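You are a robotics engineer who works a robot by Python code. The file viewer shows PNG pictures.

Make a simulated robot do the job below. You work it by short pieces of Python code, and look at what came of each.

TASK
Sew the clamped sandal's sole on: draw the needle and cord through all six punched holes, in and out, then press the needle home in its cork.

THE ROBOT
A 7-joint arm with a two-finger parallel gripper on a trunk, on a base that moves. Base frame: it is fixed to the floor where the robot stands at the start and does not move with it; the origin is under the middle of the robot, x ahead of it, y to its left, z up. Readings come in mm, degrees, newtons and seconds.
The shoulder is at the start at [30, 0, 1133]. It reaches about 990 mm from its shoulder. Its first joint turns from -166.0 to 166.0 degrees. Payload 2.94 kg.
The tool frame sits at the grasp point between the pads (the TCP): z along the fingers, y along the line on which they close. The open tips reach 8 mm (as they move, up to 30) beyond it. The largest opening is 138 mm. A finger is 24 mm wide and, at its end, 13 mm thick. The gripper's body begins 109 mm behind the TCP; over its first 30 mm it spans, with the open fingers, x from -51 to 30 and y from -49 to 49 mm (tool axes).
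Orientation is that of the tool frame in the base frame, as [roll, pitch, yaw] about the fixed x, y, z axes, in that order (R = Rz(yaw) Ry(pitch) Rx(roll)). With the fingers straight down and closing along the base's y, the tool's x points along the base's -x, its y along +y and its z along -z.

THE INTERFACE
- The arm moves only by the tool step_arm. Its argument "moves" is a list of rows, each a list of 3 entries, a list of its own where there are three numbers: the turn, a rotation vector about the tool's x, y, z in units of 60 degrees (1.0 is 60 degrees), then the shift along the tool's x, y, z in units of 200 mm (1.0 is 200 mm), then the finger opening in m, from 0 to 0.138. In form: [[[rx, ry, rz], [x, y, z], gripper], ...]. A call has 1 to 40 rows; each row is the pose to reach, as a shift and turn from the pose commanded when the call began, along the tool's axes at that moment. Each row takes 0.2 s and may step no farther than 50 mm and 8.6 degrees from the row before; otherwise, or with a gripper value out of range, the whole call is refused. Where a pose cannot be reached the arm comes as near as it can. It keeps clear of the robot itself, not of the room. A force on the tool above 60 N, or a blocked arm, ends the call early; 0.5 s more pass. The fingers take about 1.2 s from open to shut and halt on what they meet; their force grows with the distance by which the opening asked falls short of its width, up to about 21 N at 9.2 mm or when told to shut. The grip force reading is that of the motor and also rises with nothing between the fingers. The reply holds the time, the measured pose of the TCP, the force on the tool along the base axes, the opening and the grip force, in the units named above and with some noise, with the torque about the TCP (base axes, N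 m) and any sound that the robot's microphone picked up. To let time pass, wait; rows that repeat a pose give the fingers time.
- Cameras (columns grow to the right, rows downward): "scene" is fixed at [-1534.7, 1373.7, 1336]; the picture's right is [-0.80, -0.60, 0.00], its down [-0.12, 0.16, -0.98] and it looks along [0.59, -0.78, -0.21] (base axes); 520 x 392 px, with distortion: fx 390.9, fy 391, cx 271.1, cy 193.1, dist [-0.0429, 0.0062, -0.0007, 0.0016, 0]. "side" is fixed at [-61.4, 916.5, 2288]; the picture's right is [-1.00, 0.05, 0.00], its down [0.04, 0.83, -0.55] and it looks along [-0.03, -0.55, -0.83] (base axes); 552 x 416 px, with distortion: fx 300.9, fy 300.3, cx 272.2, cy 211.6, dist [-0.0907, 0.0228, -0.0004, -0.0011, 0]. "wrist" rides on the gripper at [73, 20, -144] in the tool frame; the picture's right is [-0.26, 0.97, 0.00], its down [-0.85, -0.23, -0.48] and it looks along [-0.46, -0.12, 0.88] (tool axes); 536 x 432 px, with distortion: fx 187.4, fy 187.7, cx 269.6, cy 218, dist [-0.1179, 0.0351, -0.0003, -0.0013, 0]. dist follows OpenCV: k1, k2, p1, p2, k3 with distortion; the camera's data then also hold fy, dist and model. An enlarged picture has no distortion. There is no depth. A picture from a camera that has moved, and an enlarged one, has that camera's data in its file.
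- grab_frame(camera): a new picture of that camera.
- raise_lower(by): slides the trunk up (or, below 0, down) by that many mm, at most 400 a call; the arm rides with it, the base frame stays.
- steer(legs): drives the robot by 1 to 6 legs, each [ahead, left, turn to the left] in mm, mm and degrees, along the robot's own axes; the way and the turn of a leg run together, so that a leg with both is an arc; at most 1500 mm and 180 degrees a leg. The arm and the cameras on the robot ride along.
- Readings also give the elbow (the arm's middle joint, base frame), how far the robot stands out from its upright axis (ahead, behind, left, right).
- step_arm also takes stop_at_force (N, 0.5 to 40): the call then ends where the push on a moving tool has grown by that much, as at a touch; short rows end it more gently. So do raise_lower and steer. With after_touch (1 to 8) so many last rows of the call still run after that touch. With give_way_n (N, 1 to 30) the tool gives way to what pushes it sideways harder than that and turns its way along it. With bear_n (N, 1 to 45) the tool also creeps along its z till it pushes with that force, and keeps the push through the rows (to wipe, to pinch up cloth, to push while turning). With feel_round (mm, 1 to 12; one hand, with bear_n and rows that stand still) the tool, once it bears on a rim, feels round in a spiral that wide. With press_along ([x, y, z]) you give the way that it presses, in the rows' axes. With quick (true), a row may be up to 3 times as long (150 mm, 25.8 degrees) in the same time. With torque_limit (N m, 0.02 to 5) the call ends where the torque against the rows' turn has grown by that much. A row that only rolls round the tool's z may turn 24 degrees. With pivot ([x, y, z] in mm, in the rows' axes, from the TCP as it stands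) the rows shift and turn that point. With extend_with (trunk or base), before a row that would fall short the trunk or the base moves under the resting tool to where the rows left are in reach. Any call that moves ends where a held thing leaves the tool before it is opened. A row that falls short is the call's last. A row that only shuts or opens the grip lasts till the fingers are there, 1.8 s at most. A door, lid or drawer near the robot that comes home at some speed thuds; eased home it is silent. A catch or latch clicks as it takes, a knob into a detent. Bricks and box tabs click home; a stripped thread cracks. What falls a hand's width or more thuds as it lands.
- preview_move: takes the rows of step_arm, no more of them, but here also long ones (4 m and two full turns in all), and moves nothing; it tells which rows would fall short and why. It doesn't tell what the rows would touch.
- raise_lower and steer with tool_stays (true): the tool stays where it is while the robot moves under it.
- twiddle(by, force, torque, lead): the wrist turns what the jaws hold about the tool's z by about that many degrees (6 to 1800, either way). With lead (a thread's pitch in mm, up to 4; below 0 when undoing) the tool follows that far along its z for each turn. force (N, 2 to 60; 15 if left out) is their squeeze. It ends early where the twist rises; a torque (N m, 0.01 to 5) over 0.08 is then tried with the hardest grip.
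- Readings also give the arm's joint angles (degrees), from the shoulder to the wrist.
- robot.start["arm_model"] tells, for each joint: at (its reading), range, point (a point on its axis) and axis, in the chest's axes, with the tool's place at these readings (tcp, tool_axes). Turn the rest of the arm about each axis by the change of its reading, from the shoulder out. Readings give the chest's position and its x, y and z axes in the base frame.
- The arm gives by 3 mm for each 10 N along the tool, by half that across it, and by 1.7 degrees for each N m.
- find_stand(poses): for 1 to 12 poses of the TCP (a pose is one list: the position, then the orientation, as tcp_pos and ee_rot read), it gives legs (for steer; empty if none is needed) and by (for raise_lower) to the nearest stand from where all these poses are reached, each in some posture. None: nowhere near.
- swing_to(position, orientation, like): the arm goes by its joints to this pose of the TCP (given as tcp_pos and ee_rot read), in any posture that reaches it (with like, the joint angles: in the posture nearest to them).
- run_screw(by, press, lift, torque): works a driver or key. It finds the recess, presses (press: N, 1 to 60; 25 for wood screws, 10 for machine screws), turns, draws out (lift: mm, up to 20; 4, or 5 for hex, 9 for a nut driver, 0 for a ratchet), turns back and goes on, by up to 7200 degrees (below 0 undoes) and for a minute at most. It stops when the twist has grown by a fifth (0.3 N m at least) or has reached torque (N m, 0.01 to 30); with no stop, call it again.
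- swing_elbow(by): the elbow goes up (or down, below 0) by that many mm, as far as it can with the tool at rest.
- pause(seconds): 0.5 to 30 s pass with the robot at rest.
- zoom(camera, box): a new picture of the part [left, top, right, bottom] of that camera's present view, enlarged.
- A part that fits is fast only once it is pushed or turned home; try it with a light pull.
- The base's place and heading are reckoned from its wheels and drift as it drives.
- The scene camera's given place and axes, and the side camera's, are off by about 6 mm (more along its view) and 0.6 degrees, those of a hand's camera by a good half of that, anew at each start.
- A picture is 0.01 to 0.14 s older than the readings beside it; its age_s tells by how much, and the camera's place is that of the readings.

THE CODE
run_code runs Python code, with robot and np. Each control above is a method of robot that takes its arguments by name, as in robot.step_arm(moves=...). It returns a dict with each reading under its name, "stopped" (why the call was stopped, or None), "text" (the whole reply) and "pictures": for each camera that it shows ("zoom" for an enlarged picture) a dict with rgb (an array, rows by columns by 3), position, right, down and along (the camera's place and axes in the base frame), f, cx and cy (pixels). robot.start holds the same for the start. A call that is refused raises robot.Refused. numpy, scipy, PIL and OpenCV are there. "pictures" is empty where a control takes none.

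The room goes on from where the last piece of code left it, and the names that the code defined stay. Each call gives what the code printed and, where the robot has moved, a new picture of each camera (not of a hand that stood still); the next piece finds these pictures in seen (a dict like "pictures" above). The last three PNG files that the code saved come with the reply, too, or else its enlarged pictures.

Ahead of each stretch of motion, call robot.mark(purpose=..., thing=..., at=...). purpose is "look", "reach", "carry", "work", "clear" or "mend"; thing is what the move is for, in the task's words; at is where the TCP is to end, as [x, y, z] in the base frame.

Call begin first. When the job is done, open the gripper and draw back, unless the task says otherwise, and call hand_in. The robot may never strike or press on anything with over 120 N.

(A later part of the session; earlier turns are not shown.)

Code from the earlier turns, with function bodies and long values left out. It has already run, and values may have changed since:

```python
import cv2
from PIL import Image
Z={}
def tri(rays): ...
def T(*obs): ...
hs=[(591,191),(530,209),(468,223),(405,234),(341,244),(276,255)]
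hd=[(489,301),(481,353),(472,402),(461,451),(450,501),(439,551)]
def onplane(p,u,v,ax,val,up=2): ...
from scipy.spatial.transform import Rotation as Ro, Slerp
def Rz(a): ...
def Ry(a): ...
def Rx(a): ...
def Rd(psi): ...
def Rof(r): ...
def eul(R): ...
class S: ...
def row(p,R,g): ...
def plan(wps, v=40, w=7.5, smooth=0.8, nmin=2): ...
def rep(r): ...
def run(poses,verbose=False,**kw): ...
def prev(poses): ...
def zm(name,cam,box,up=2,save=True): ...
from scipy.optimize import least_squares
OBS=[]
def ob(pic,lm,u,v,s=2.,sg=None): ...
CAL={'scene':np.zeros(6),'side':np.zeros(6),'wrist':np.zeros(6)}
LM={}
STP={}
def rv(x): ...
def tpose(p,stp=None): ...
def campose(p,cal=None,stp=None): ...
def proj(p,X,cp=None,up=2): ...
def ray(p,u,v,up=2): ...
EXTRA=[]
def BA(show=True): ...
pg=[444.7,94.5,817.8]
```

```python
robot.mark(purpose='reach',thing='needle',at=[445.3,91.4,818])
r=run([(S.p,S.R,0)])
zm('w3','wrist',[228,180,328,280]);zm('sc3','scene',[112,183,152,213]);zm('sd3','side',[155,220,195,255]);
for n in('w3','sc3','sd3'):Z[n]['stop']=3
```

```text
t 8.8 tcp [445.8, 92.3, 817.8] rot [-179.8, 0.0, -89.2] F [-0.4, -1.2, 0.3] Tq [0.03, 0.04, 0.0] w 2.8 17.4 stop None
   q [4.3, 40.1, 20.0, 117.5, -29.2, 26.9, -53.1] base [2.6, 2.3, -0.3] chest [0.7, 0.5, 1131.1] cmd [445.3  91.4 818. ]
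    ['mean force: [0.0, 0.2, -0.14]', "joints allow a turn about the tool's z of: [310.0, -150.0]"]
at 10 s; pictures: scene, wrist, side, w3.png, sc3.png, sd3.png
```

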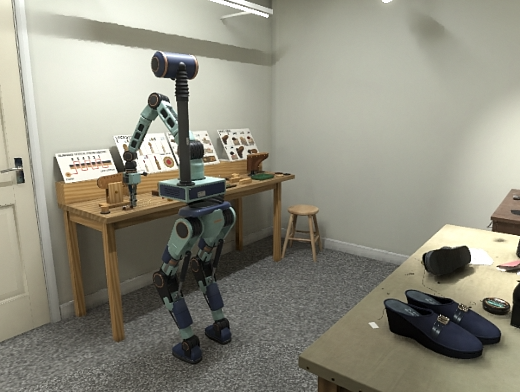

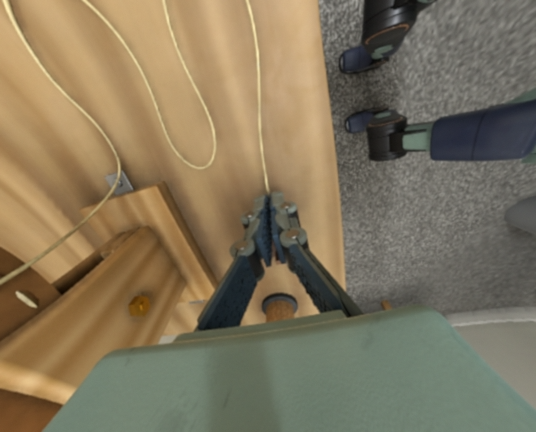

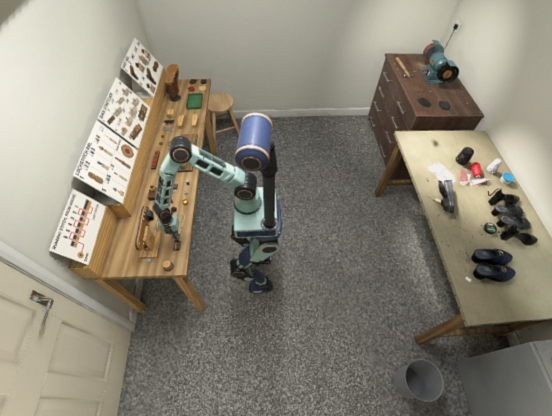

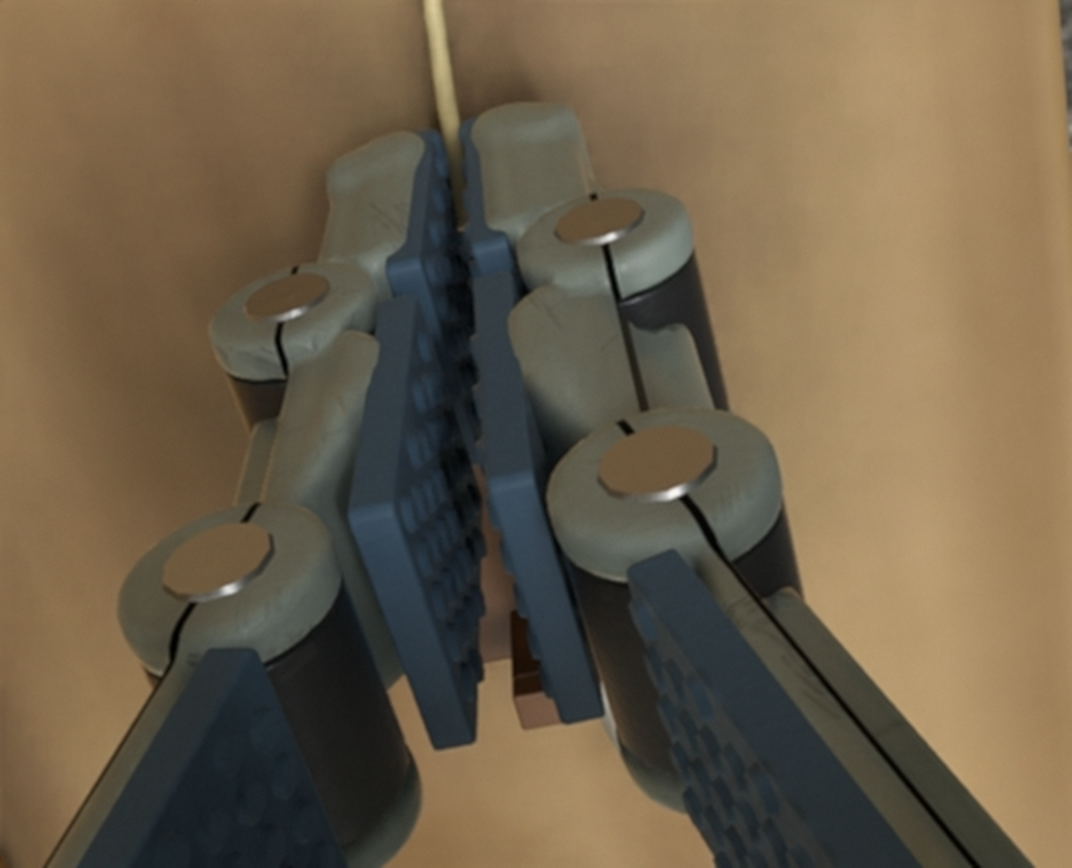

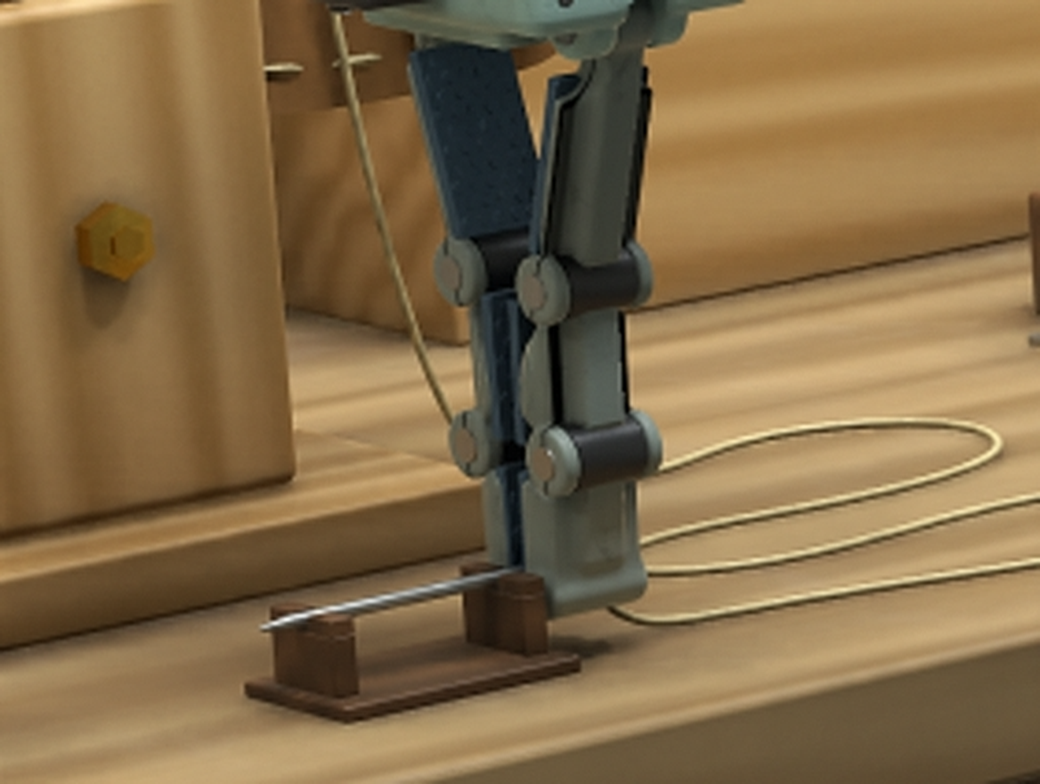

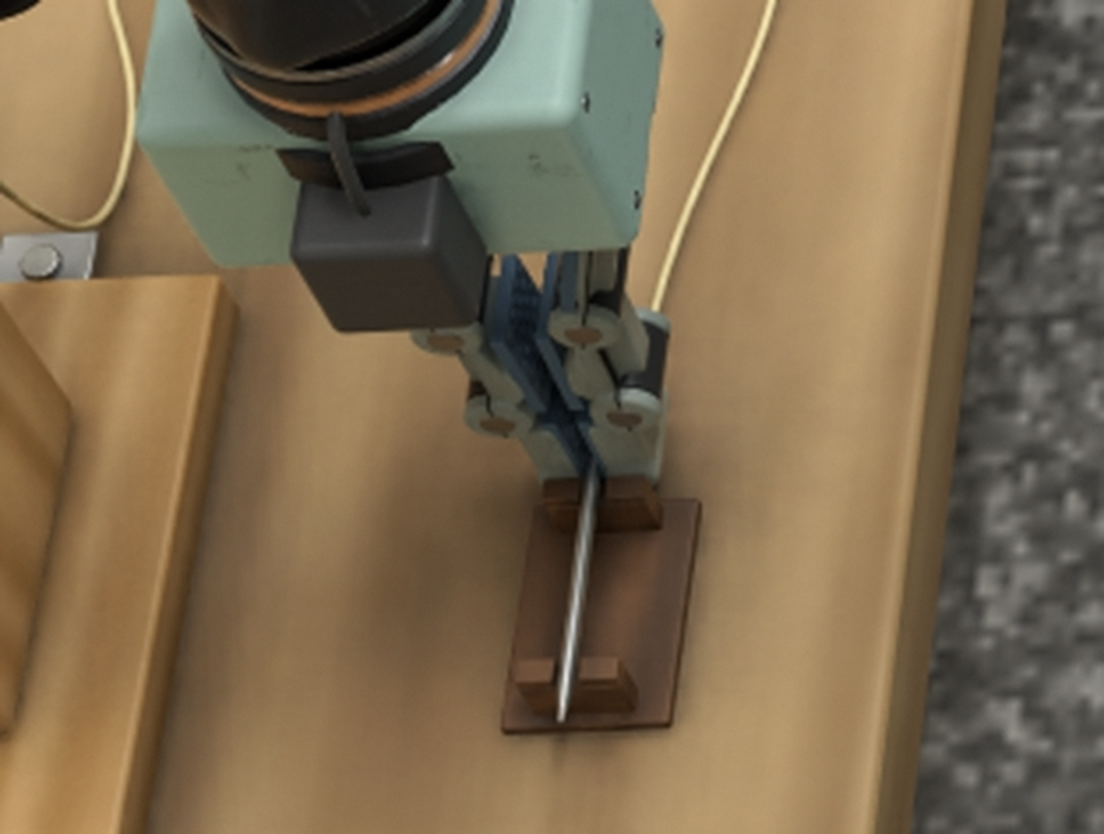

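```python
def totool(p,X): t,R=tpose(p);return R.T@(X-t)
X,e=T(('sc3',260,629),('sd3',561,723));print(X,e,totool(Z['sc3'],X))
robot.mark(purpose='carry',thing='needle to hole 1',at=[487,77.3,980])
r=run(plan([([445.3,91.4,860],Rd(91),0,20),([465,82,965],Rd(35),0),([487,77.3,980],Rd(0),0)],v=35,w=8))
def box(cam,X,w):
    p=dict(robot.grab_frame(camera=cam)['pictures'][cam]);p.update(cam=cam,tcp=np.array(S.last['tcp_pos']),R=Rof(S.last))
    o,A=campose(p);q=A.T@(np.array(X,float)-o)
    uv=cv2.projectPoints(q.reshape(1,3),np.zeros(3),np.zeros(3),np.array([[p['f'],0,p['cx']],[0,p['fy'],p['cy']],[0,0,1]]),np.array(p['dist']))[0].ravel()
    H,W=p['rgb'].shape[:2];h=w*H/W;l=np.clip(uv[0]-w/2,0,W-w);t=np.clip(uv[1]-h/2,0,H-h)
    return [l,t,l+w,t+h]
def look(k,X,ww=130,ws=30,wd=35,Xw=None):
    for nm,cam,w,x in(('w','wrist',ww,X if Xw is None else Xw),('sc','scene',ws,X),('sd','side',wd,X)):
        if w: zm(nm+str(k),cam,box(cam,x,w))['stop']=k
look(4,[550,90,965],ww=150,ws=40,wd=45,Xw=[586,125,960])
```

```text
[445.07 171.06 801.46] [0.3, 0.3] [-78.76  -0.31  16.34]
t 13.4 tcp [486.9, 77.5, 979.6] rot [179.9, 0.1, -180.0] F [-0.4, -0.3, -0.4] Tq [0.02, -0.01, 0.03] w 2.8 18.5 stop None
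   q [-2.8, 23.3, 8.4, 106.9, -4.4, 50.0, 13.4] base [2.6, 2.3, -0.3] chest [0.7, 0.5, 1131.1] cmd [487.   77.3 980. ]
    ["joints allow a turn about the tool's z of: [210.0, -230.0]"]
at 14 s; pictures: scene, wrist, side, w4.png, sc4.png, sd4.png
```

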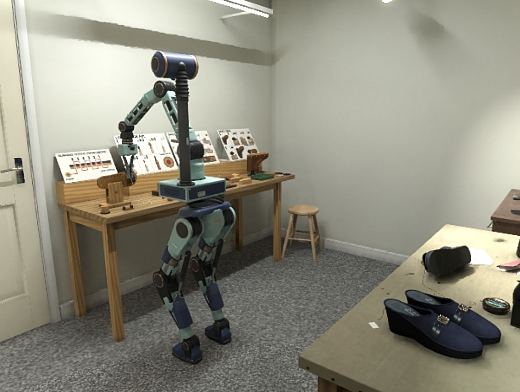

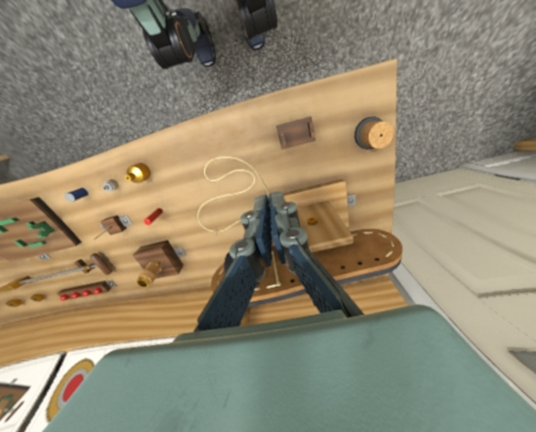

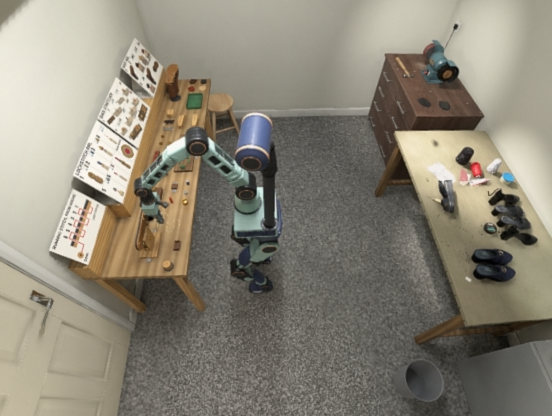

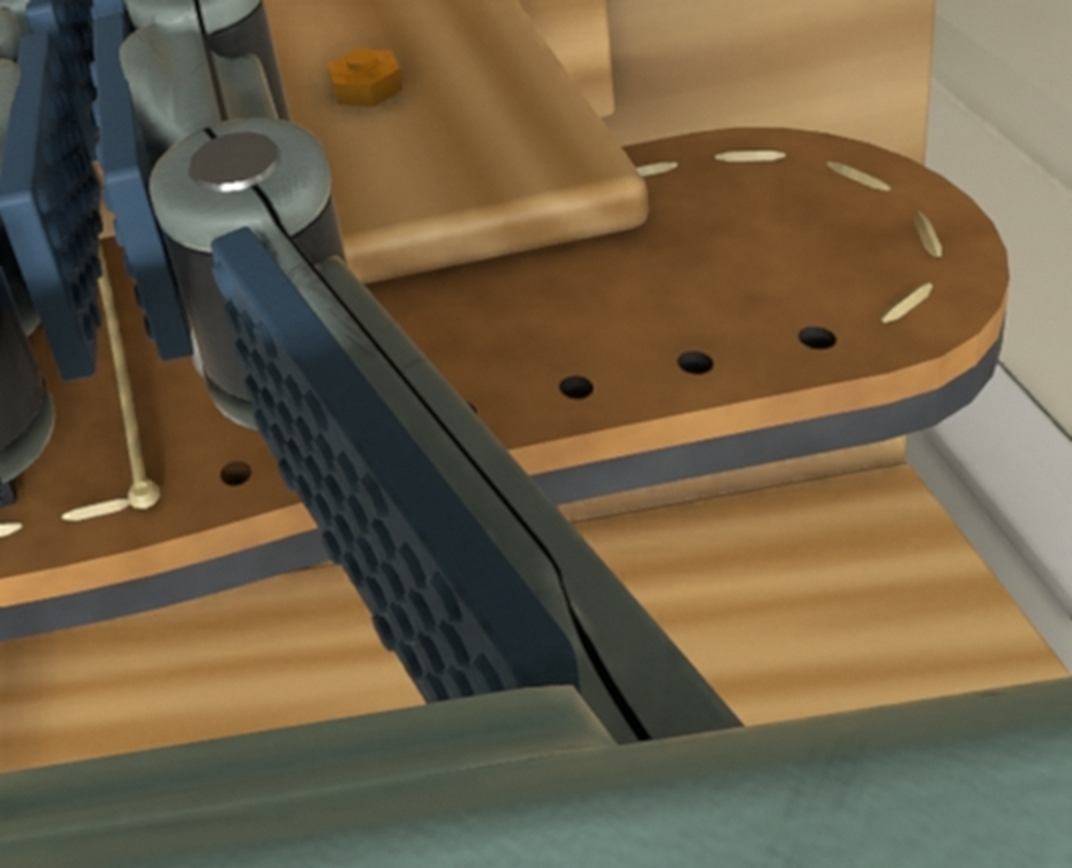

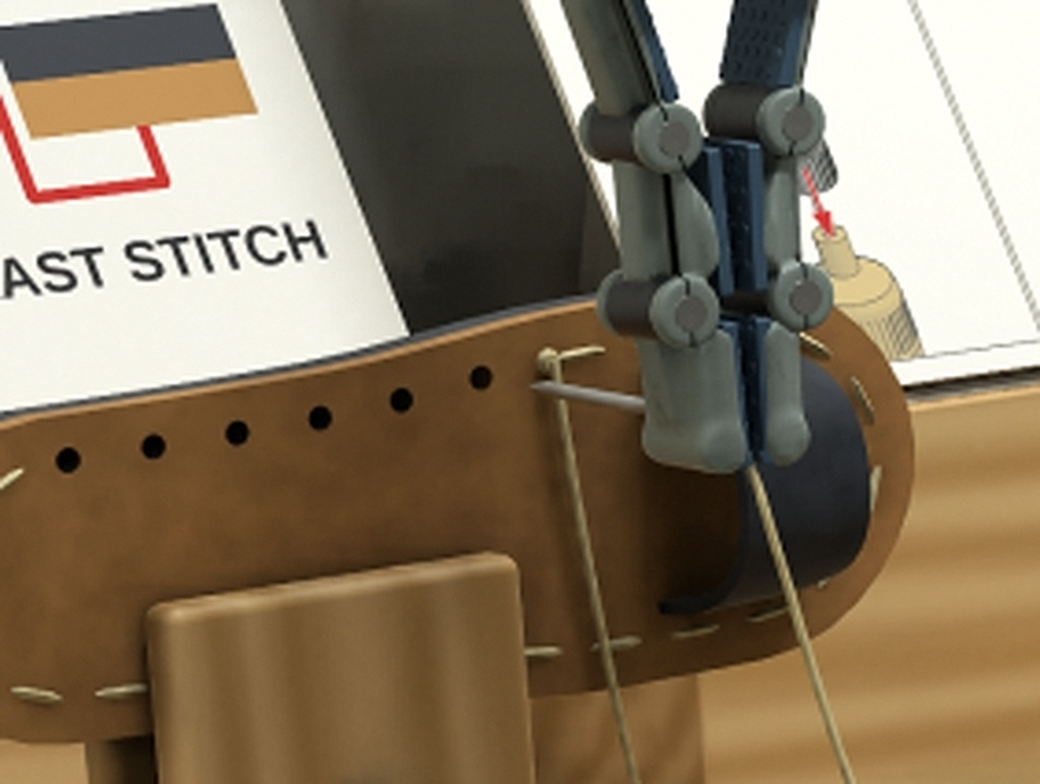

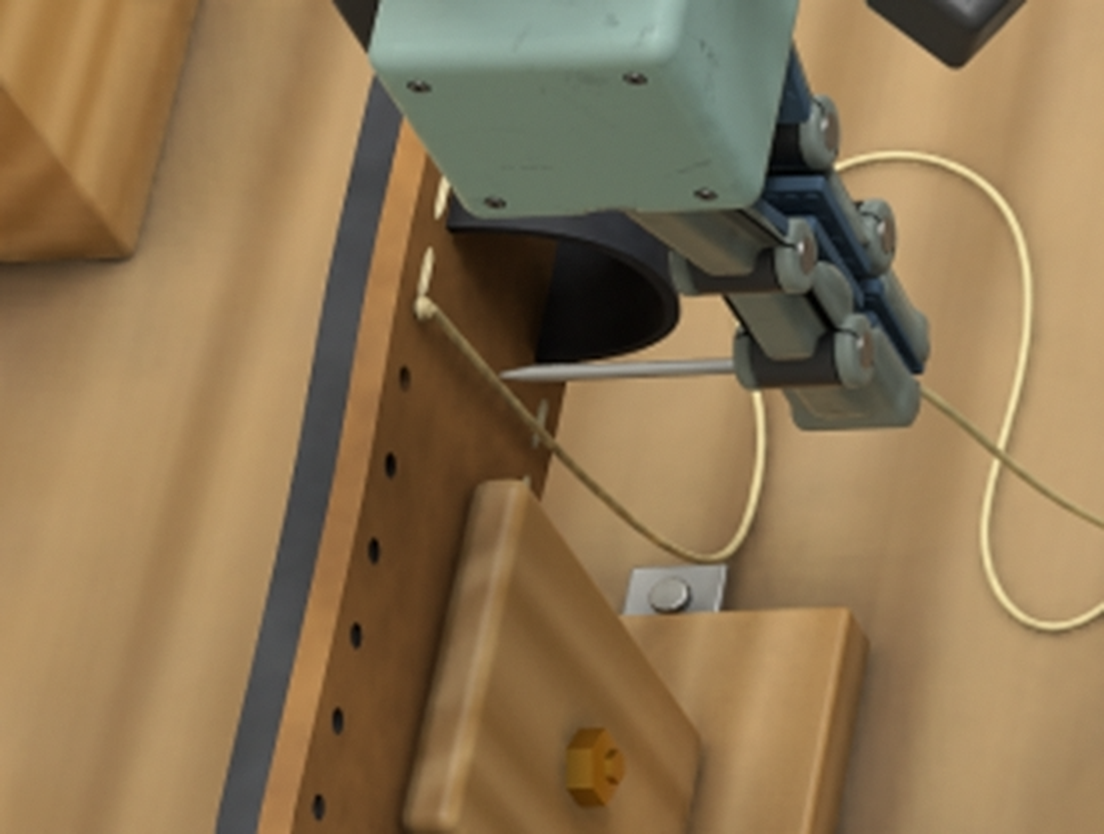

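```python
def blob(pic,u,v,r=20):
    im=np.array(Image.fromarray(Z[pic]['rgb']).resize((Z[pic]['rgb'].shape[1]*2,Z[pic]['rgb'].shape[0]*2),Image.BICUBIC)).astype(float)[:,:,0]
    u0,v0=int(round(u)),int(round(v));w=im[v0-r:v0+r+1,u0-r:u0+r+1]
    bg=np.median(np.r_[w[0],w[-1],w[:,0],w[:,-1]]);lo=np.percentile(w[r-4:r+5,r-3:r+4],60);th=lo+(bg-lo)*0.6
    n,lab=cv2.connectedComponents((w<th).astype(np.uint8));m=lab==lab[r,r];yy,xx=np.nonzero(m)
    return xx.mean()+u0-r,yy.mean()+v0-r
for i,uv in enumerate([(481,377),(401,400),(320,417),(237,432),(153,446),(68,460)]):
    b=blob('sc4',*uv);print(np.round(b,1),proj(Z['sc4'],LM['h%d'%(i+1)]));ob('sc4','h%d'%(i+1),*b,.7)
for i,uv in enumerate([(404,378),(390,464),(374,549),(356,634),(337,720),(319,806)]):
    b=blob('sd4',*uv) if i else uv;print(np.round(b,1),proj(Z['sd4'],LM['h%d'%(i+1)]));ob('sd4','h%d'%(i+1),*b,.7)
for i,uv in ((1,(235,472)),(4,(576,387)),(5,(695,362)),(6,(817,337))):
    print(uv,proj(Z['w4'],LM['h%d'%i]));ob('w4','h%d'%i,*uv,1)
ob('w3','T_d3',287,296,2,(1,-1));ob('w3','T_d3',599,218,2,(1,1));ob('w3','T_m3',218,557,2,(1,-1));ob('w3','T_m3',657,460,2,(1,1))
ob('sc3','T_d3',463,447,2,(-1,-1));ob('sc3','T_d3',542,465,2,(-1,1));ob('sc3','T_m3',448,276,2,(-1,-1));ob('sc3','T_m3',532,294,2,(-1,1))
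ob('sd3','T_d3',497,425,2,(-1,-1));ob('sd3','T_d3',624,419,2,(-1,1));ob('sd3','T_m3',446,342,2,(-1,-1));ob('sd3','T_m3',582,335,2,(-1,1))
ob('sc4','T_d3',689,314,2,(1,1));ob('sc4','T_d3',803,298,2,(1,-1));ob('sc4','T_m3',673,138,2,(1,1));ob('sc4','T_m3',797,123,2,(1,-1));ob('w4','T_m3',234,158,2,(1,1))
ob('sd4','T_d3',864,350,2,(1,1));ob('sd4','T_d3',885,234,2,(1,-1));ob('sd4','T_m3',805,254,2,(1,1));ob('sd4','T_m3',828,130,2,(1,-1))
zm('w4cork','wrist',box('wrist',LM['cork'],60),save=False)['stop']=4
uv=proj(Z['w4cork'],LM['cork']);b=blob('w4cork',*uv,r=45);print(uv,b);ob('w4cork','cork',*b,1.5)
EXTRA.append(lambda lm:(lm['T_p25'][2]-29)/1.0)
BA()
X,e=T(('sc4',531,386),('sd4',497,376));print('tip',X,e,totool(Z['sc4'],X))
def line2(a,b):
    # two (pic,uv1,uv2): direction of the 3D line
    ns=[np.cross(ray(Z[p],*u)[1],ray(Z[p],*v)[1]) for p,u,v in(a,b)];d=np.cross(*ns);return d/np.linalg.norm(d)
print(np.degrees(line2(('sc4',(531,386),(640,404)),('sd4',(497,376),(732,366)))))
```

```text
[480.4 377.5] [481.71 375.72]
[400.9 399.9] [401.15 398.4 ]
[319.7 417.8] [320.13 416.45]
[236.8 432.8] [237.15 431.21]
[153.1 446.4] [152.91 444.82]
[ 67.7 459.8] [ 67.44 458.63]
[404 378] [404.31 376.46]
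[390.  464.9] [389.49 464.23]
[373.5 550.4] [373.48 549.73]
[355.7 635. ] [355.39 634.85]
[337.5 720.5] [336.16 720.3 ]
[318.2 806.6] [317.15 807.28]
(235, 472) [246.37 475.26]
(576, 387) [587.76 388.39]
(695, 362) [706.71 364.13]
(817, 337) [828.62 338.81]
[520.03 446.25] (np.float64(503.9391413088787), np.float64(444.6631929970821))
scene [-5.38 -3.63  0.05 -0.21  0.25  0.12] +- [4.17 4.2  4.8  0.1  0.11 0.1 ]
side [-7.46  5.33 -3.37 -0.13  0.06 -0.05] +- [4.06 3.73 3.33 0.12 0.12 0.12]
wrist [ 0.35 -1.04  3.88  0.08 -0.06  0.05] +- [0.26 0.2  1.12 0.06 0.07 0.06]
stop 0 [-0.04 -0.06 -0.11 -0.03  0.06 -0.02]
stop 1 [-0.17 -1.26  0.3  -0.02  0.03 -0.01]
stop 3 [ 0.22  0.58 -0.43 -0.02  0.01 -0.  ]
stop 4 [-0.04  0.17  0.19  0.03 -0.17  0.13]
T_d138 [ 14.03  81.88 -29.43] +- [0.48 0.62 1.34]
T_d25 [13.23 26.52 -7.36] +- [0.22 0.14 1.1 ]
T_d3 [ 12.07  14.85 -10.02] +- [0.24 0.12 1.11]
T_m138 [ 14.45  82.4  -69.47] +- [0.73 0.91 1.35]
T_m25 [ 13.5   27.58 -47.89] +- [0.28 0.17 1.1 ]
T_m3 [ 12.25  15.74 -50.13] +- [0.26 0.11 1.1 ]
T_p25 [11.86 12.89 28.7 ] +- [0.26 0.24 0.97]
cork [475.04 257.01 818.93] +- [0.37 0.49 1.13]
eye0 [444.61  87.71 799.38] +- [0.38 0.46 1.21]
h1 [585.9   76.64 961.29] +- [0.39 0.36 1.14]
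h2 [585.92  97.49 958.68] +- [0.39 0.36 1.13]
h3 [586.   118.24 957.1 ] +- [0.38 0.37 1.13]
h4 [586.1  138.97 956.27] +- [0.38 0.37 1.14]
h5 [586.04 159.81 955.87] +- [0.37 0.38 1.13]
h6 [586.09 180.61 955.51] +- [0.38 0.39 1.13]
tip0 [443.66 168.98 798.56] +- [0.4  0.51 1.17]
rms 1.029893893962231 [('sc_sandal', 'h1', [-0.3, 2.1]), ('w3', 'T_m3', [3.4, -4.6]), ('w3', 'T_m3', [-0.0, -5.3]), ('w4', 'T_m3', [16.3, 12.8])]
tip [565.44  76.91 961.3 ] [0.3, 0.3] [-78.49  -0.97  18.86]
[57.29  0.   -0.38]
at 17 s; pictures: 053_zoom.png
```

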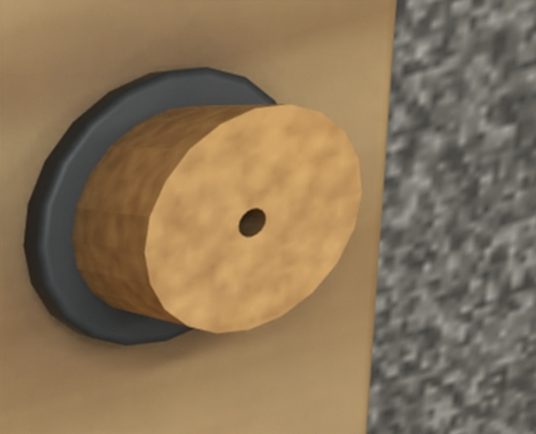

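```python
robot.mark(purpose='work',thing='needle through hole 1',at=[571.5,77,980])
r=run(plan([([500,77.0,980],Rd(0),0),([571.5,77.0,980.2],Rd(0),0)],v=5,smooth=0.4),stop_at_force=9)
look(5,[595,85,965],ww=150,ws=40,wd=45,Xw=[586,95,960])
```

```text
t 21.6 tcp [571.8, 78.0, 979.4] rot [-180.0, 0.1, -179.9] F [0.8, -0.6, 0.8] Tq [-0.01, 0.01, -0.02] w 2.8 17.6 stop None
   q [-2.9, 34.8, 7.5, 87.8, -5.1, 57.8, 11.8] base [2.6, 2.3, -0.3] chest [0.6, 0.5, 1131.1] cmd [571.5  77.  980.2]
    ["joints allow a turn about the tool's z of: [200.0, -220.0]"]
at 23 s; pictures: scene, wrist, side, w5.png, sc5.png, sd5.png
```

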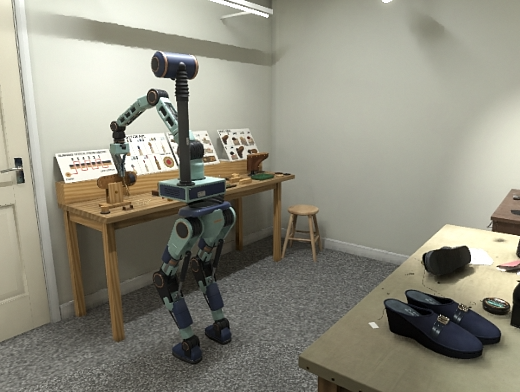

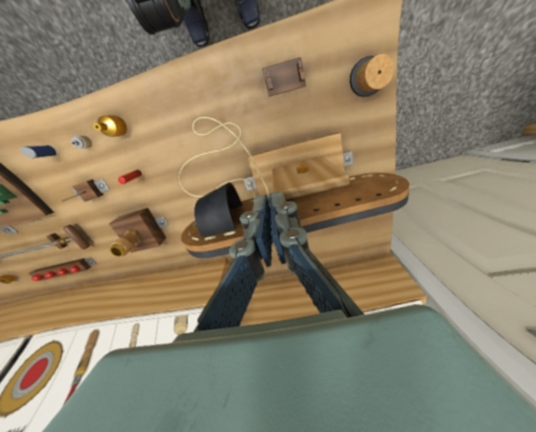

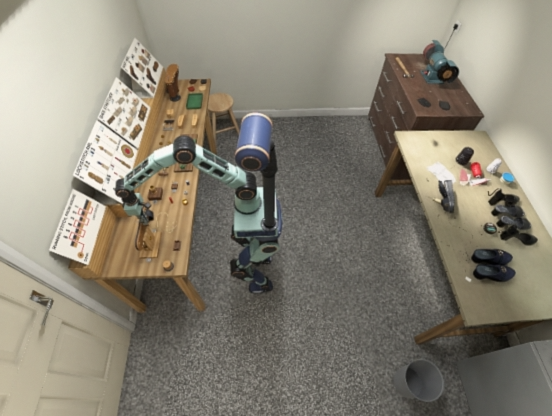

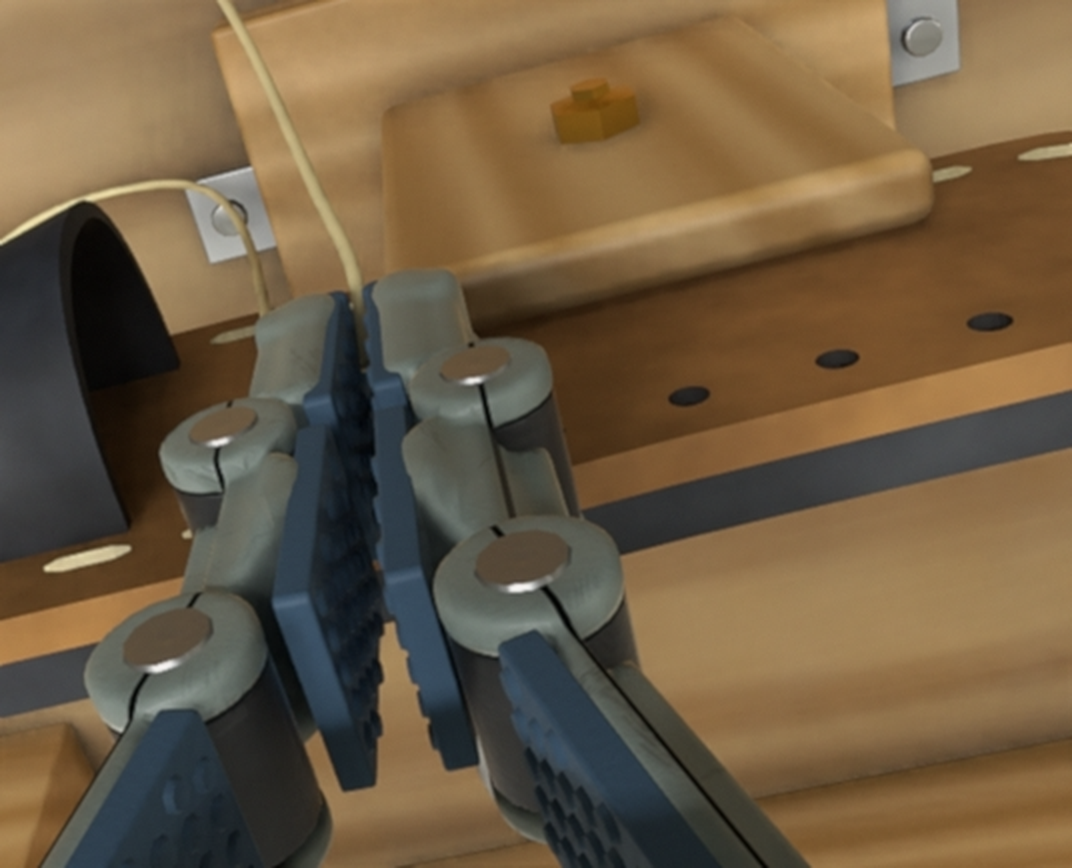

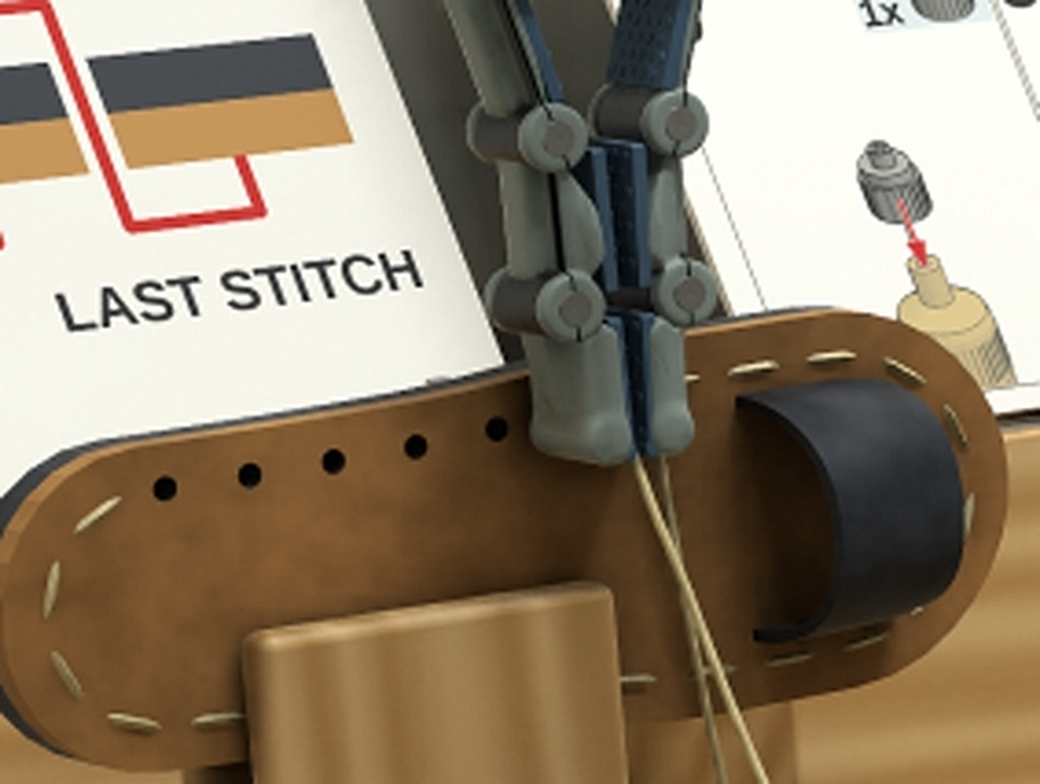

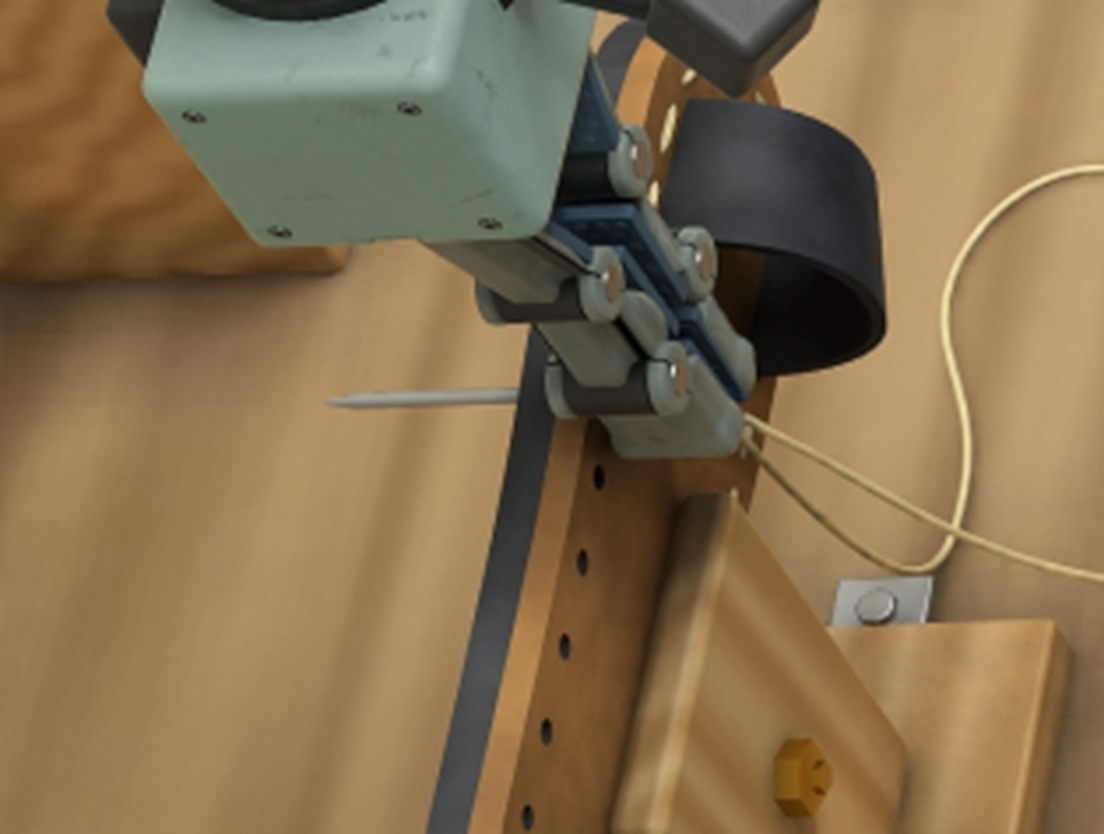

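```python
robot.mark(purpose='clear',thing='needle in hole 1',at=S.p.tolist())
r=run([(S.p,S.R,16)])
zm('sd6a','side',box('side',[600,80,962],35))
robot.mark(purpose='reach',thing='needle behind hole 1',at=[615,77,980])
r=run(plan([([569,77,1016],Rd(0),16),([615,77,1018],Rd(0),16),([615.5,77,1004],Rd(0),16)],v=18,smooth=0.45))
look(6,[615,80,965],ww=100,ws=0,wd=35,Xw=[605,80,960])
```

```text
t 23.2 tcp [569.9, 78.1, 980.0] rot [179.9, 0.1, -179.9] F [-0.8, 1.9, 1.9] Tq [0.03, -0.02, 0.03] w 15.9 0.1 stop None
   q [-3.0, 34.7, 7.6, 87.8, -5.1, 57.8, 11.8] base [2.6, 2.3, -0.3] chest [0.5, 0.6, 1131.1] cmd [571.5  77.  980.2]
    ['mean force: [-0.41, 1.07, 1.0]', "joints allow a turn about the tool's z of: [200.0, -220.0]"]
t 25.2 tcp [615.8, 78.6, 1002.9] rot [-180.0, 0.0, -179.9] F [0.0, -1.0, 0.4] Tq [0.0, -0.01, 0.01] w 15.9 0.1 stop None
   q [-3.2, 40.0, 7.2, 74.3, -5.2, 66.0, 10.8] base [2.6, 2.3, -0.3] chest [0.6, 0.5, 1131.1] cmd [ 615.5   77.  1004. ]
    ["joints allow a turn about the tool's z of: [190.0, -210.0]"]
at 25 s; pictures: scene, wrist, side, sd6a.png, w6.png, sd6.png
```

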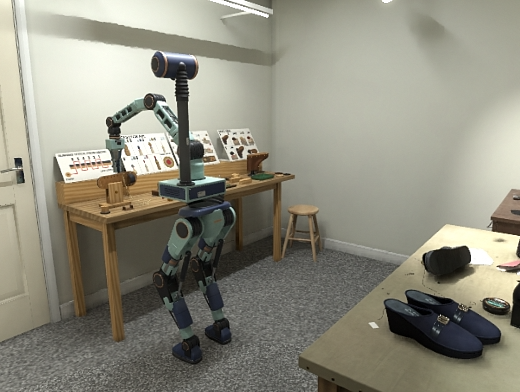

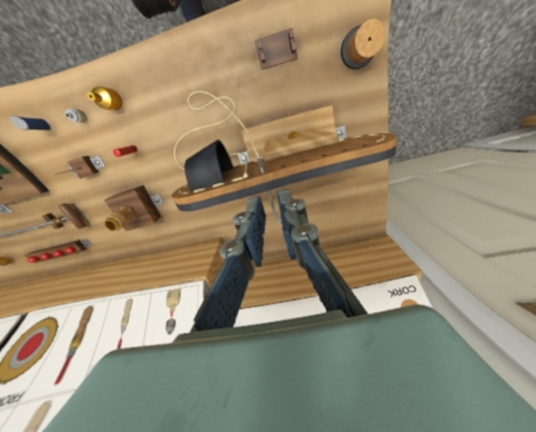

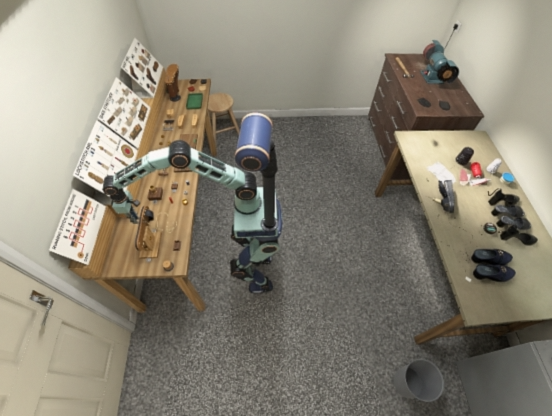

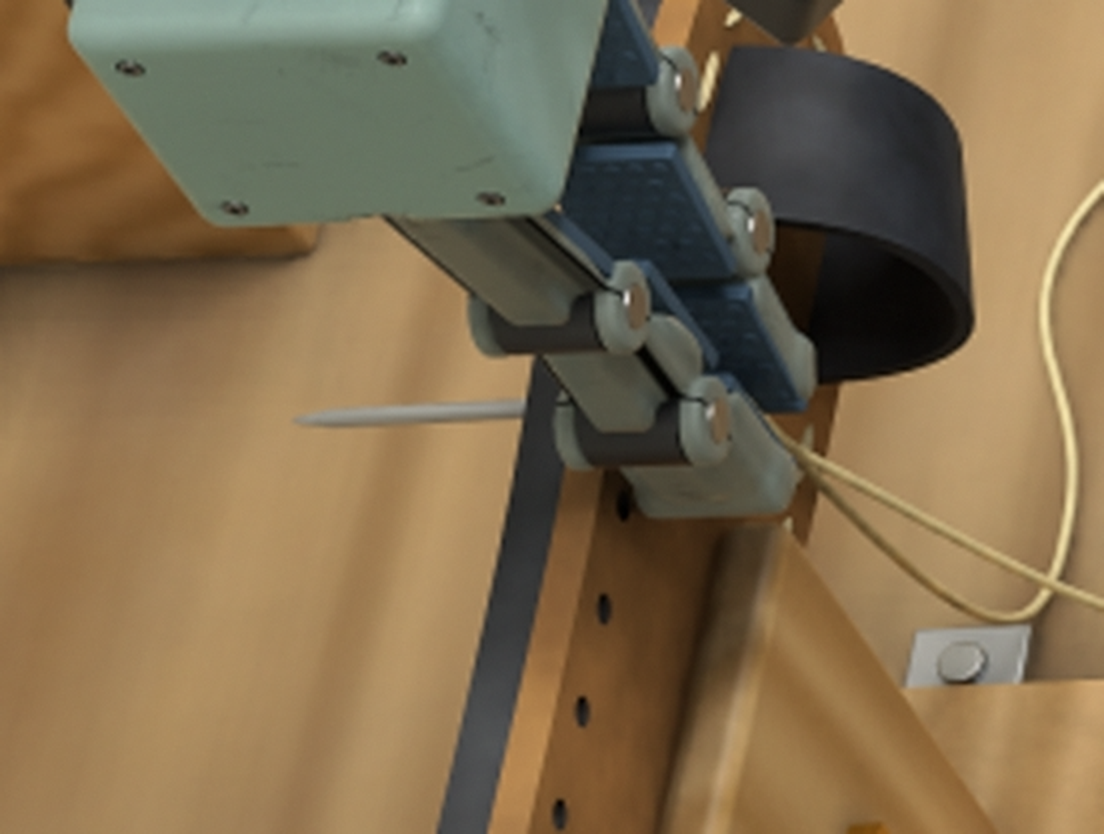

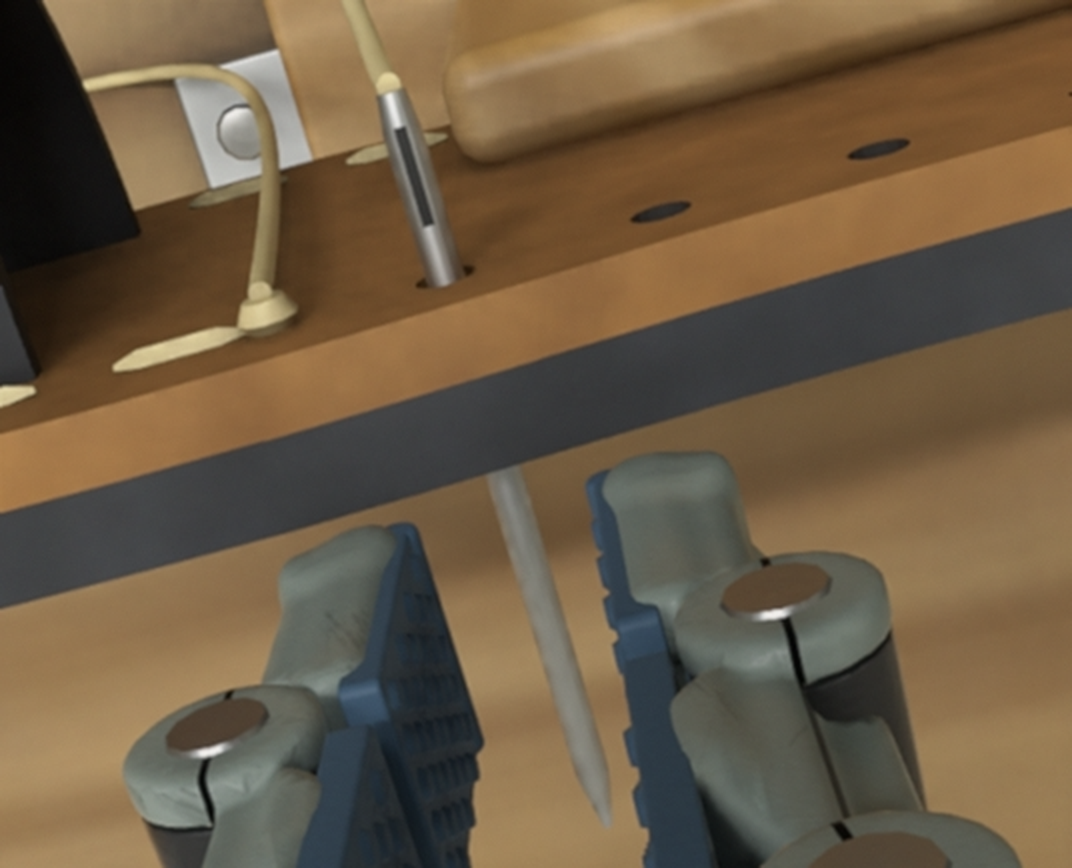

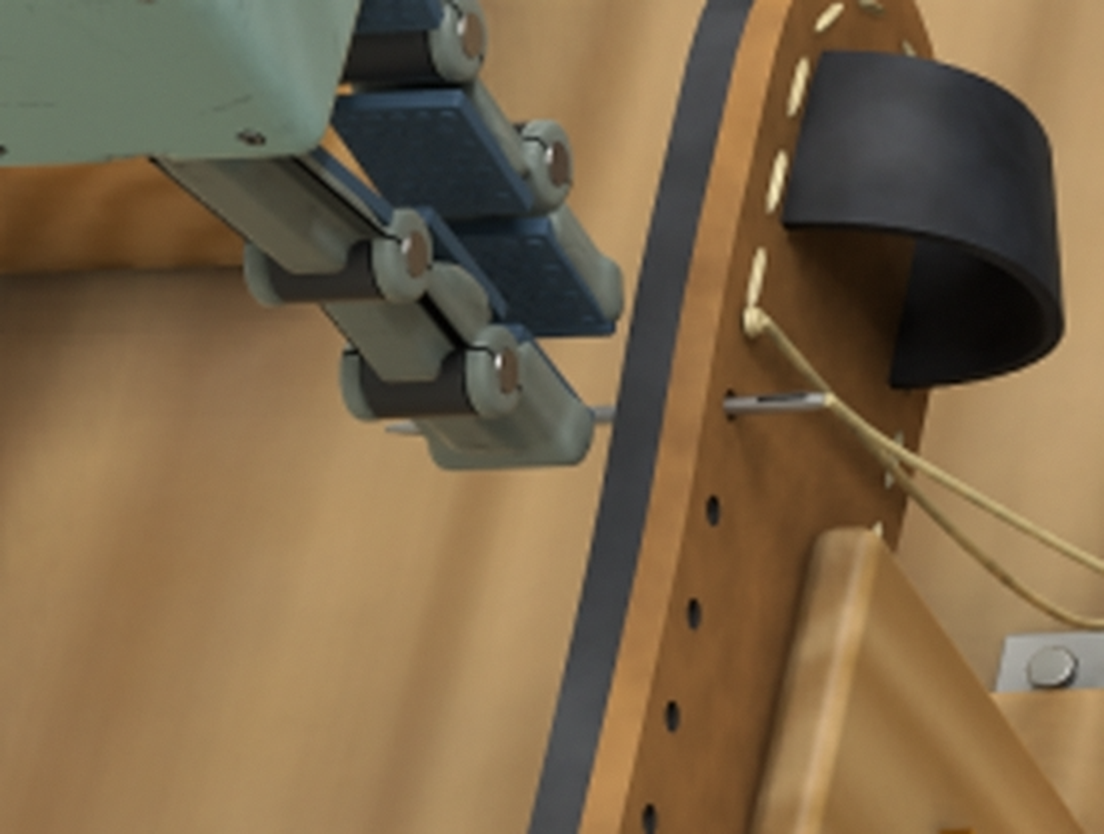

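```python
ws=[Z[n] for n in('f0','w1','w2','w3','w4','w5','w6')]
mp=[p['R'].T@(p['position']-p['tcp']) for p in ws];mr=Ro.from_matrix([p['R'].T@np.stack([p['right'],p['down'],p['along']],1) for p in ws])
print(np.array(mp));MP=np.mean(mp,0);MR=mr.mean().as_matrix();print((mr*mr.mean().inv()).as_rotvec(degrees=True))
def campose(p,cal=None,stp=None):
    c=(CAL if cal is None else cal)[p['cam']]
    if p['cam']=='wrist':
        t,R=tpose(p,stp);return t+R@(MP+c[:3]),R@rv(c[3:])@MR
    A=np.stack([p['right'],p['down'],p['along']],1);o=np.array(p['position'],float)
    return o+A@c[:3],rv(c[3:])@A
for i,uv in ((3,(689,396)),(4,(837,358)),(5,(989,321))): ob('w5','h%d'%i,*uv,1)
for i,uv in ((1,(445,277)),(2,(661,211)),(3,(879,149))): ob('w6','h%d'%i,*uv,1.5)
for i,uv in ((2,(713,510)),(3,(694,613)),(4,(672,716))): ob('sd6','h%d'%i,*blob('sd6',*uv,r=24),1)
ob('sc5','T_d3',575,307,2,(1,1));ob('sc5','T_d3',688,292,2,(1,-1));ob('sc5','T_m3',559,137,2,(1,1));ob('sc5','T_m3',680,123,2,(1,-1))
ob('sd5','T_d3',680,378,2,(1,1));ob('sd5','T_d3',705,262,2,(1,-1));ob('sd5','T_m3',612,283,2,(1,1));ob('sd5','T_m3',641,159,2,(1,-1))
ob('w5','T_d3',223,426,2,(1,-1));ob('w5','T_d3',475,364,2,(1,1));ob('w5','T_m3',168,638,2,(1,-1));ob('w5','T_m3',523,559,2,(1,1))
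LM['T_d16']=np.array([13,22,-8.]);LM['T_m16']=np.array([13,22,-48.])
ob('w6','T_d16',217,726,2,(1,-1));ob('w6','T_d16',776,589,2,(1,1));ob('sd6','T_d16',507,370,2,(1,1));ob('sd6','T_d16',558,164,2,(1,-1))
ob('w2','T_d16',149,547,2,(1,-1));ob('w2','T_d16',798,388,2,(1,1));OBS=[o for o in OBS if o[0]!='w2']
zm('w6cork','wrist',box('wrist',LM['cork'],70),save=False)['stop']=6
uv=proj(Z['w6cork'],LM['cork']);b=blob('w6cork',*uv,r=50);print(uv,b);ob('w6cork','cork',*b,2)
BA()
print('tip',T(('w6',610,828),('sd6',385,429)),'eye',T(('w6',390,92),('sd6',824,400)))
for pic,us in(('w6',((0,430),(0,512),(0,607),(470,298),(490,381),(510,467),(1000,146),(1000,227),(1000,328))),):
    for u in us: print(u,onplane(Z[pic],*u,2,972))
```

```text
[[  74.15   19.85 -144.14]
 [  73.69   20.04 -144.79]
 [  72.93   19.51 -145.47]
 [  72.93   19.51 -145.57]
 [  73.45   18.65 -143.7 ]
 [  72.32   18.93 -144.03]
 [  73.27   17.83 -143.9 ]]
[[ 0.09 -0.11  0.04]
 [ 0.03  0.16 -0.07]
 [-0.09 -0.06 -0.01]
 [-0.09 -0.06 -0.01]
 [ 0.03  0.08  0.04]
 [ 0.06  0.03 -0.  ]
 [-0.02 -0.04  0.  ]]
[545.05 412.27] (np.float64(558.2596479350034), np.float64(422.7582938388625))
scene [ 2.52 -2.58  0.12  0.05  0.05  0.26] +- [3.55 3.82 4.06 0.09 0.09 0.08]
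side [-0.96  1.27 -4.3   0.05 -0.13  0.02] +- [3.2  3.29 2.71 0.11 0.1  0.09]
wrist [ 0.86 -0.35  3.85  0.13  0.03  0.07] +- [0.21 0.17 1.1  0.06 0.06 0.05]
stop 0 [ 0.06  0.04  0.01  0.   -0.07 -0.02]
stop 1 [-0.44 -0.18  0.28  0.01 -0.02  0.07]
stop 3 [ 0.24  0.64 -0.4  -0.02  0.   -0.  ]
stop 4 [ 0.35  0.26 -0.03 -0.04  0.05  0.04]
stop 5 [-0.09 -0.26  0.15 -0.03  0.01 -0.02]
stop 6 [-0.15 -0.34 -0.06  0.   -0.   -0.02]
T_d138 [ 13.41  82.69 -28.51] +- [0.45 0.57 1.31]
T_d16 [13.23 21.77 -7.88] +- [0.27 0.13 1.18]
T_d25 [13.23 26.5  -7.29] +- [0.2  0.11 1.09]
T_d3 [13.23 14.82 -9.51] +- [0.19 0.09 1.09]
T_m138 [ 13.73  83.16 -69.  ] +- [0.71 0.89 1.35]
T_m25 [ 13.37  27.56 -47.58] +- [0.26 0.15 1.1 ]
T_m3 [ 13.26  15.79 -49.54] +- [0.21 0.08 1.09]
T_p25 [11.89 12.97 28.77] +- [0.26 0.22 0.96]
cork [475.13 258.38 819.01] +- [0.31 0.37 1.12]
eye0 [444.75  89.13 798.83] +- [0.38 0.38 1.21]
h1 [585.85  77.61 961.28] +- [0.25 0.21 1.11]
h2 [585.81  98.46 958.71] +- [0.24 0.22 1.11]
h3 [585.88 119.25 957.21] +- [0.24 0.21 1.11]
h4 [585.85 140.06 956.56] +- [0.25 0.23 1.11]
h5 [585.87 160.82 956.15] +- [0.25 0.24 1.11]
h6 [585.93 181.61 955.83] +- [0.27 0.26 1.11]
tip0 [443.73 170.46 798.29] +- [0.39 0.42 1.16]
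rms 0.46820883312141426 []
tip (array([649.54,  77.94, 958.15]), [0.2, 0.2]) eye (array([568.69,  77.53, 961.39]), [0.1, 0.1])
(0, 430) [586.19  35.57 972.  ]
(0, 512) [593.64  32.52 972.  ]
(0, 607) [602.68  28.81 972.  ]
(470, 298) [585.64  80.37 972.  ]
(490, 381) [593.39  80.06 972.  ]
(510, 467) [601.75  79.66 972.  ]
(1000, 146) [584.81 127.5  972.  ]
(1000, 227) [591.63 126.49 972.  ]
(1000, 328) [600.51 125.18 972.  ]
at 25 s; pictures: 072_zoom.png
```

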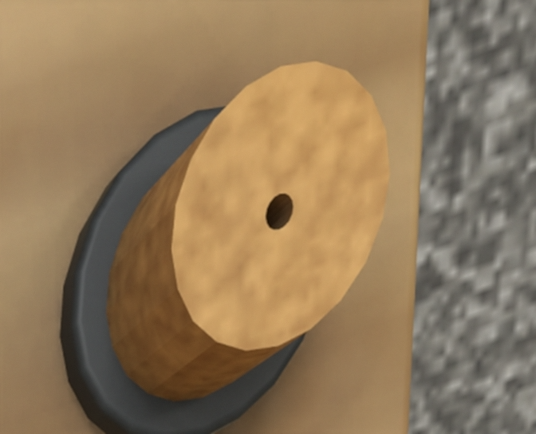

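```python
XF,XB,NL=585.85,601.85,81.3
H={i:LM['h%d'%i].copy() for i in range(1,7)}
def upd(): S.off=np.array(S.last['tcp_pos'])-S.p
upd();print(S.off)
def gp(X,R,z=19.5): return np.array(X,float)-R[:,2]*z-S.off
R=Ry(2.0)@Rd(0);p1=gp([615.6,77.76,959.5],R)
robot.mark(purpose='reach',thing='needle behind hole 1',at=p1.tolist())
r=run(plan([(p1,R,16)],v=5,smooth=0.3),stop_at_force=5)
assert not r['stopped']
r=run([(p1,R,0)])
robot.mark(purpose='work',thing='draw needle through hole 1',at=(p1+[17,0,0]).tolist())
r=run(plan([(p1+[17,0,-0.5],R,0)],v=8,smooth=0.4))
look(7,[615,80,965],ww=100,ws=0,wd=35,Xw=[605,80,960])
```

```text
[ 0.3  1.6 -1.1]
t 26.9 tcp [615.0, 75.7, 980.0] rot [-179.8, -1.9, -179.9] F [0.2, 0.0, 0.1] Tq [0.0, -0.01, -0.01] w 15.9 0.0 stop None
   q [-3.2, 43.0, 7.1, 73.1, -5.2, 66.1, 10.5] base [2.6, 2.3, -0.3] chest [0.6, 0.5, 1131.1] cmd [615.98  76.16 980.09]
    ["joints allow a turn about the tool's z of: [190.0, -210.0]"]
t 27.4 tcp [614.7, 77.6, 979.6] rot [-179.9, -1.9, -179.9] F [0.6, 1.0, -0.8] Tq [0.03, -0.01, 0.0] w 3.2 17.6 stop None
   q [-3.2, 43.0, 7.1, 73.1, -5.1, 66.1, 10.5] base [2.6, 2.3, -0.3] chest [0.7, 0.7, 1131.1] cmd [615.98  76.16 980.09]
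    ['mean force: [-0.21, 0.52, 0.26]', "joints allow a turn about the tool's z of: [190.0, -210.0]"]
t 28.6 tcp [632.5, 76.8, 979.7] rot [-179.8, -1.9, 180.0] F [-0.2, 0.8, 0.4] Tq [0.03, 0.01, -0.06] w 3.2 17.9 stop None
   q [-3.3, 46.0, 6.9, 67.7, -5.2, 68.5, 10.2] base [2.6, 2.3, -0.3] chest [0.6, 0.6, 1131.1] cmd [632.98  76.16 979.59]
    ["joints allow a turn about the tool's z of: [180.0, -200.0]"]
at 29 s; pictures: scene, wrist, side, w7.png, sd7.png
```

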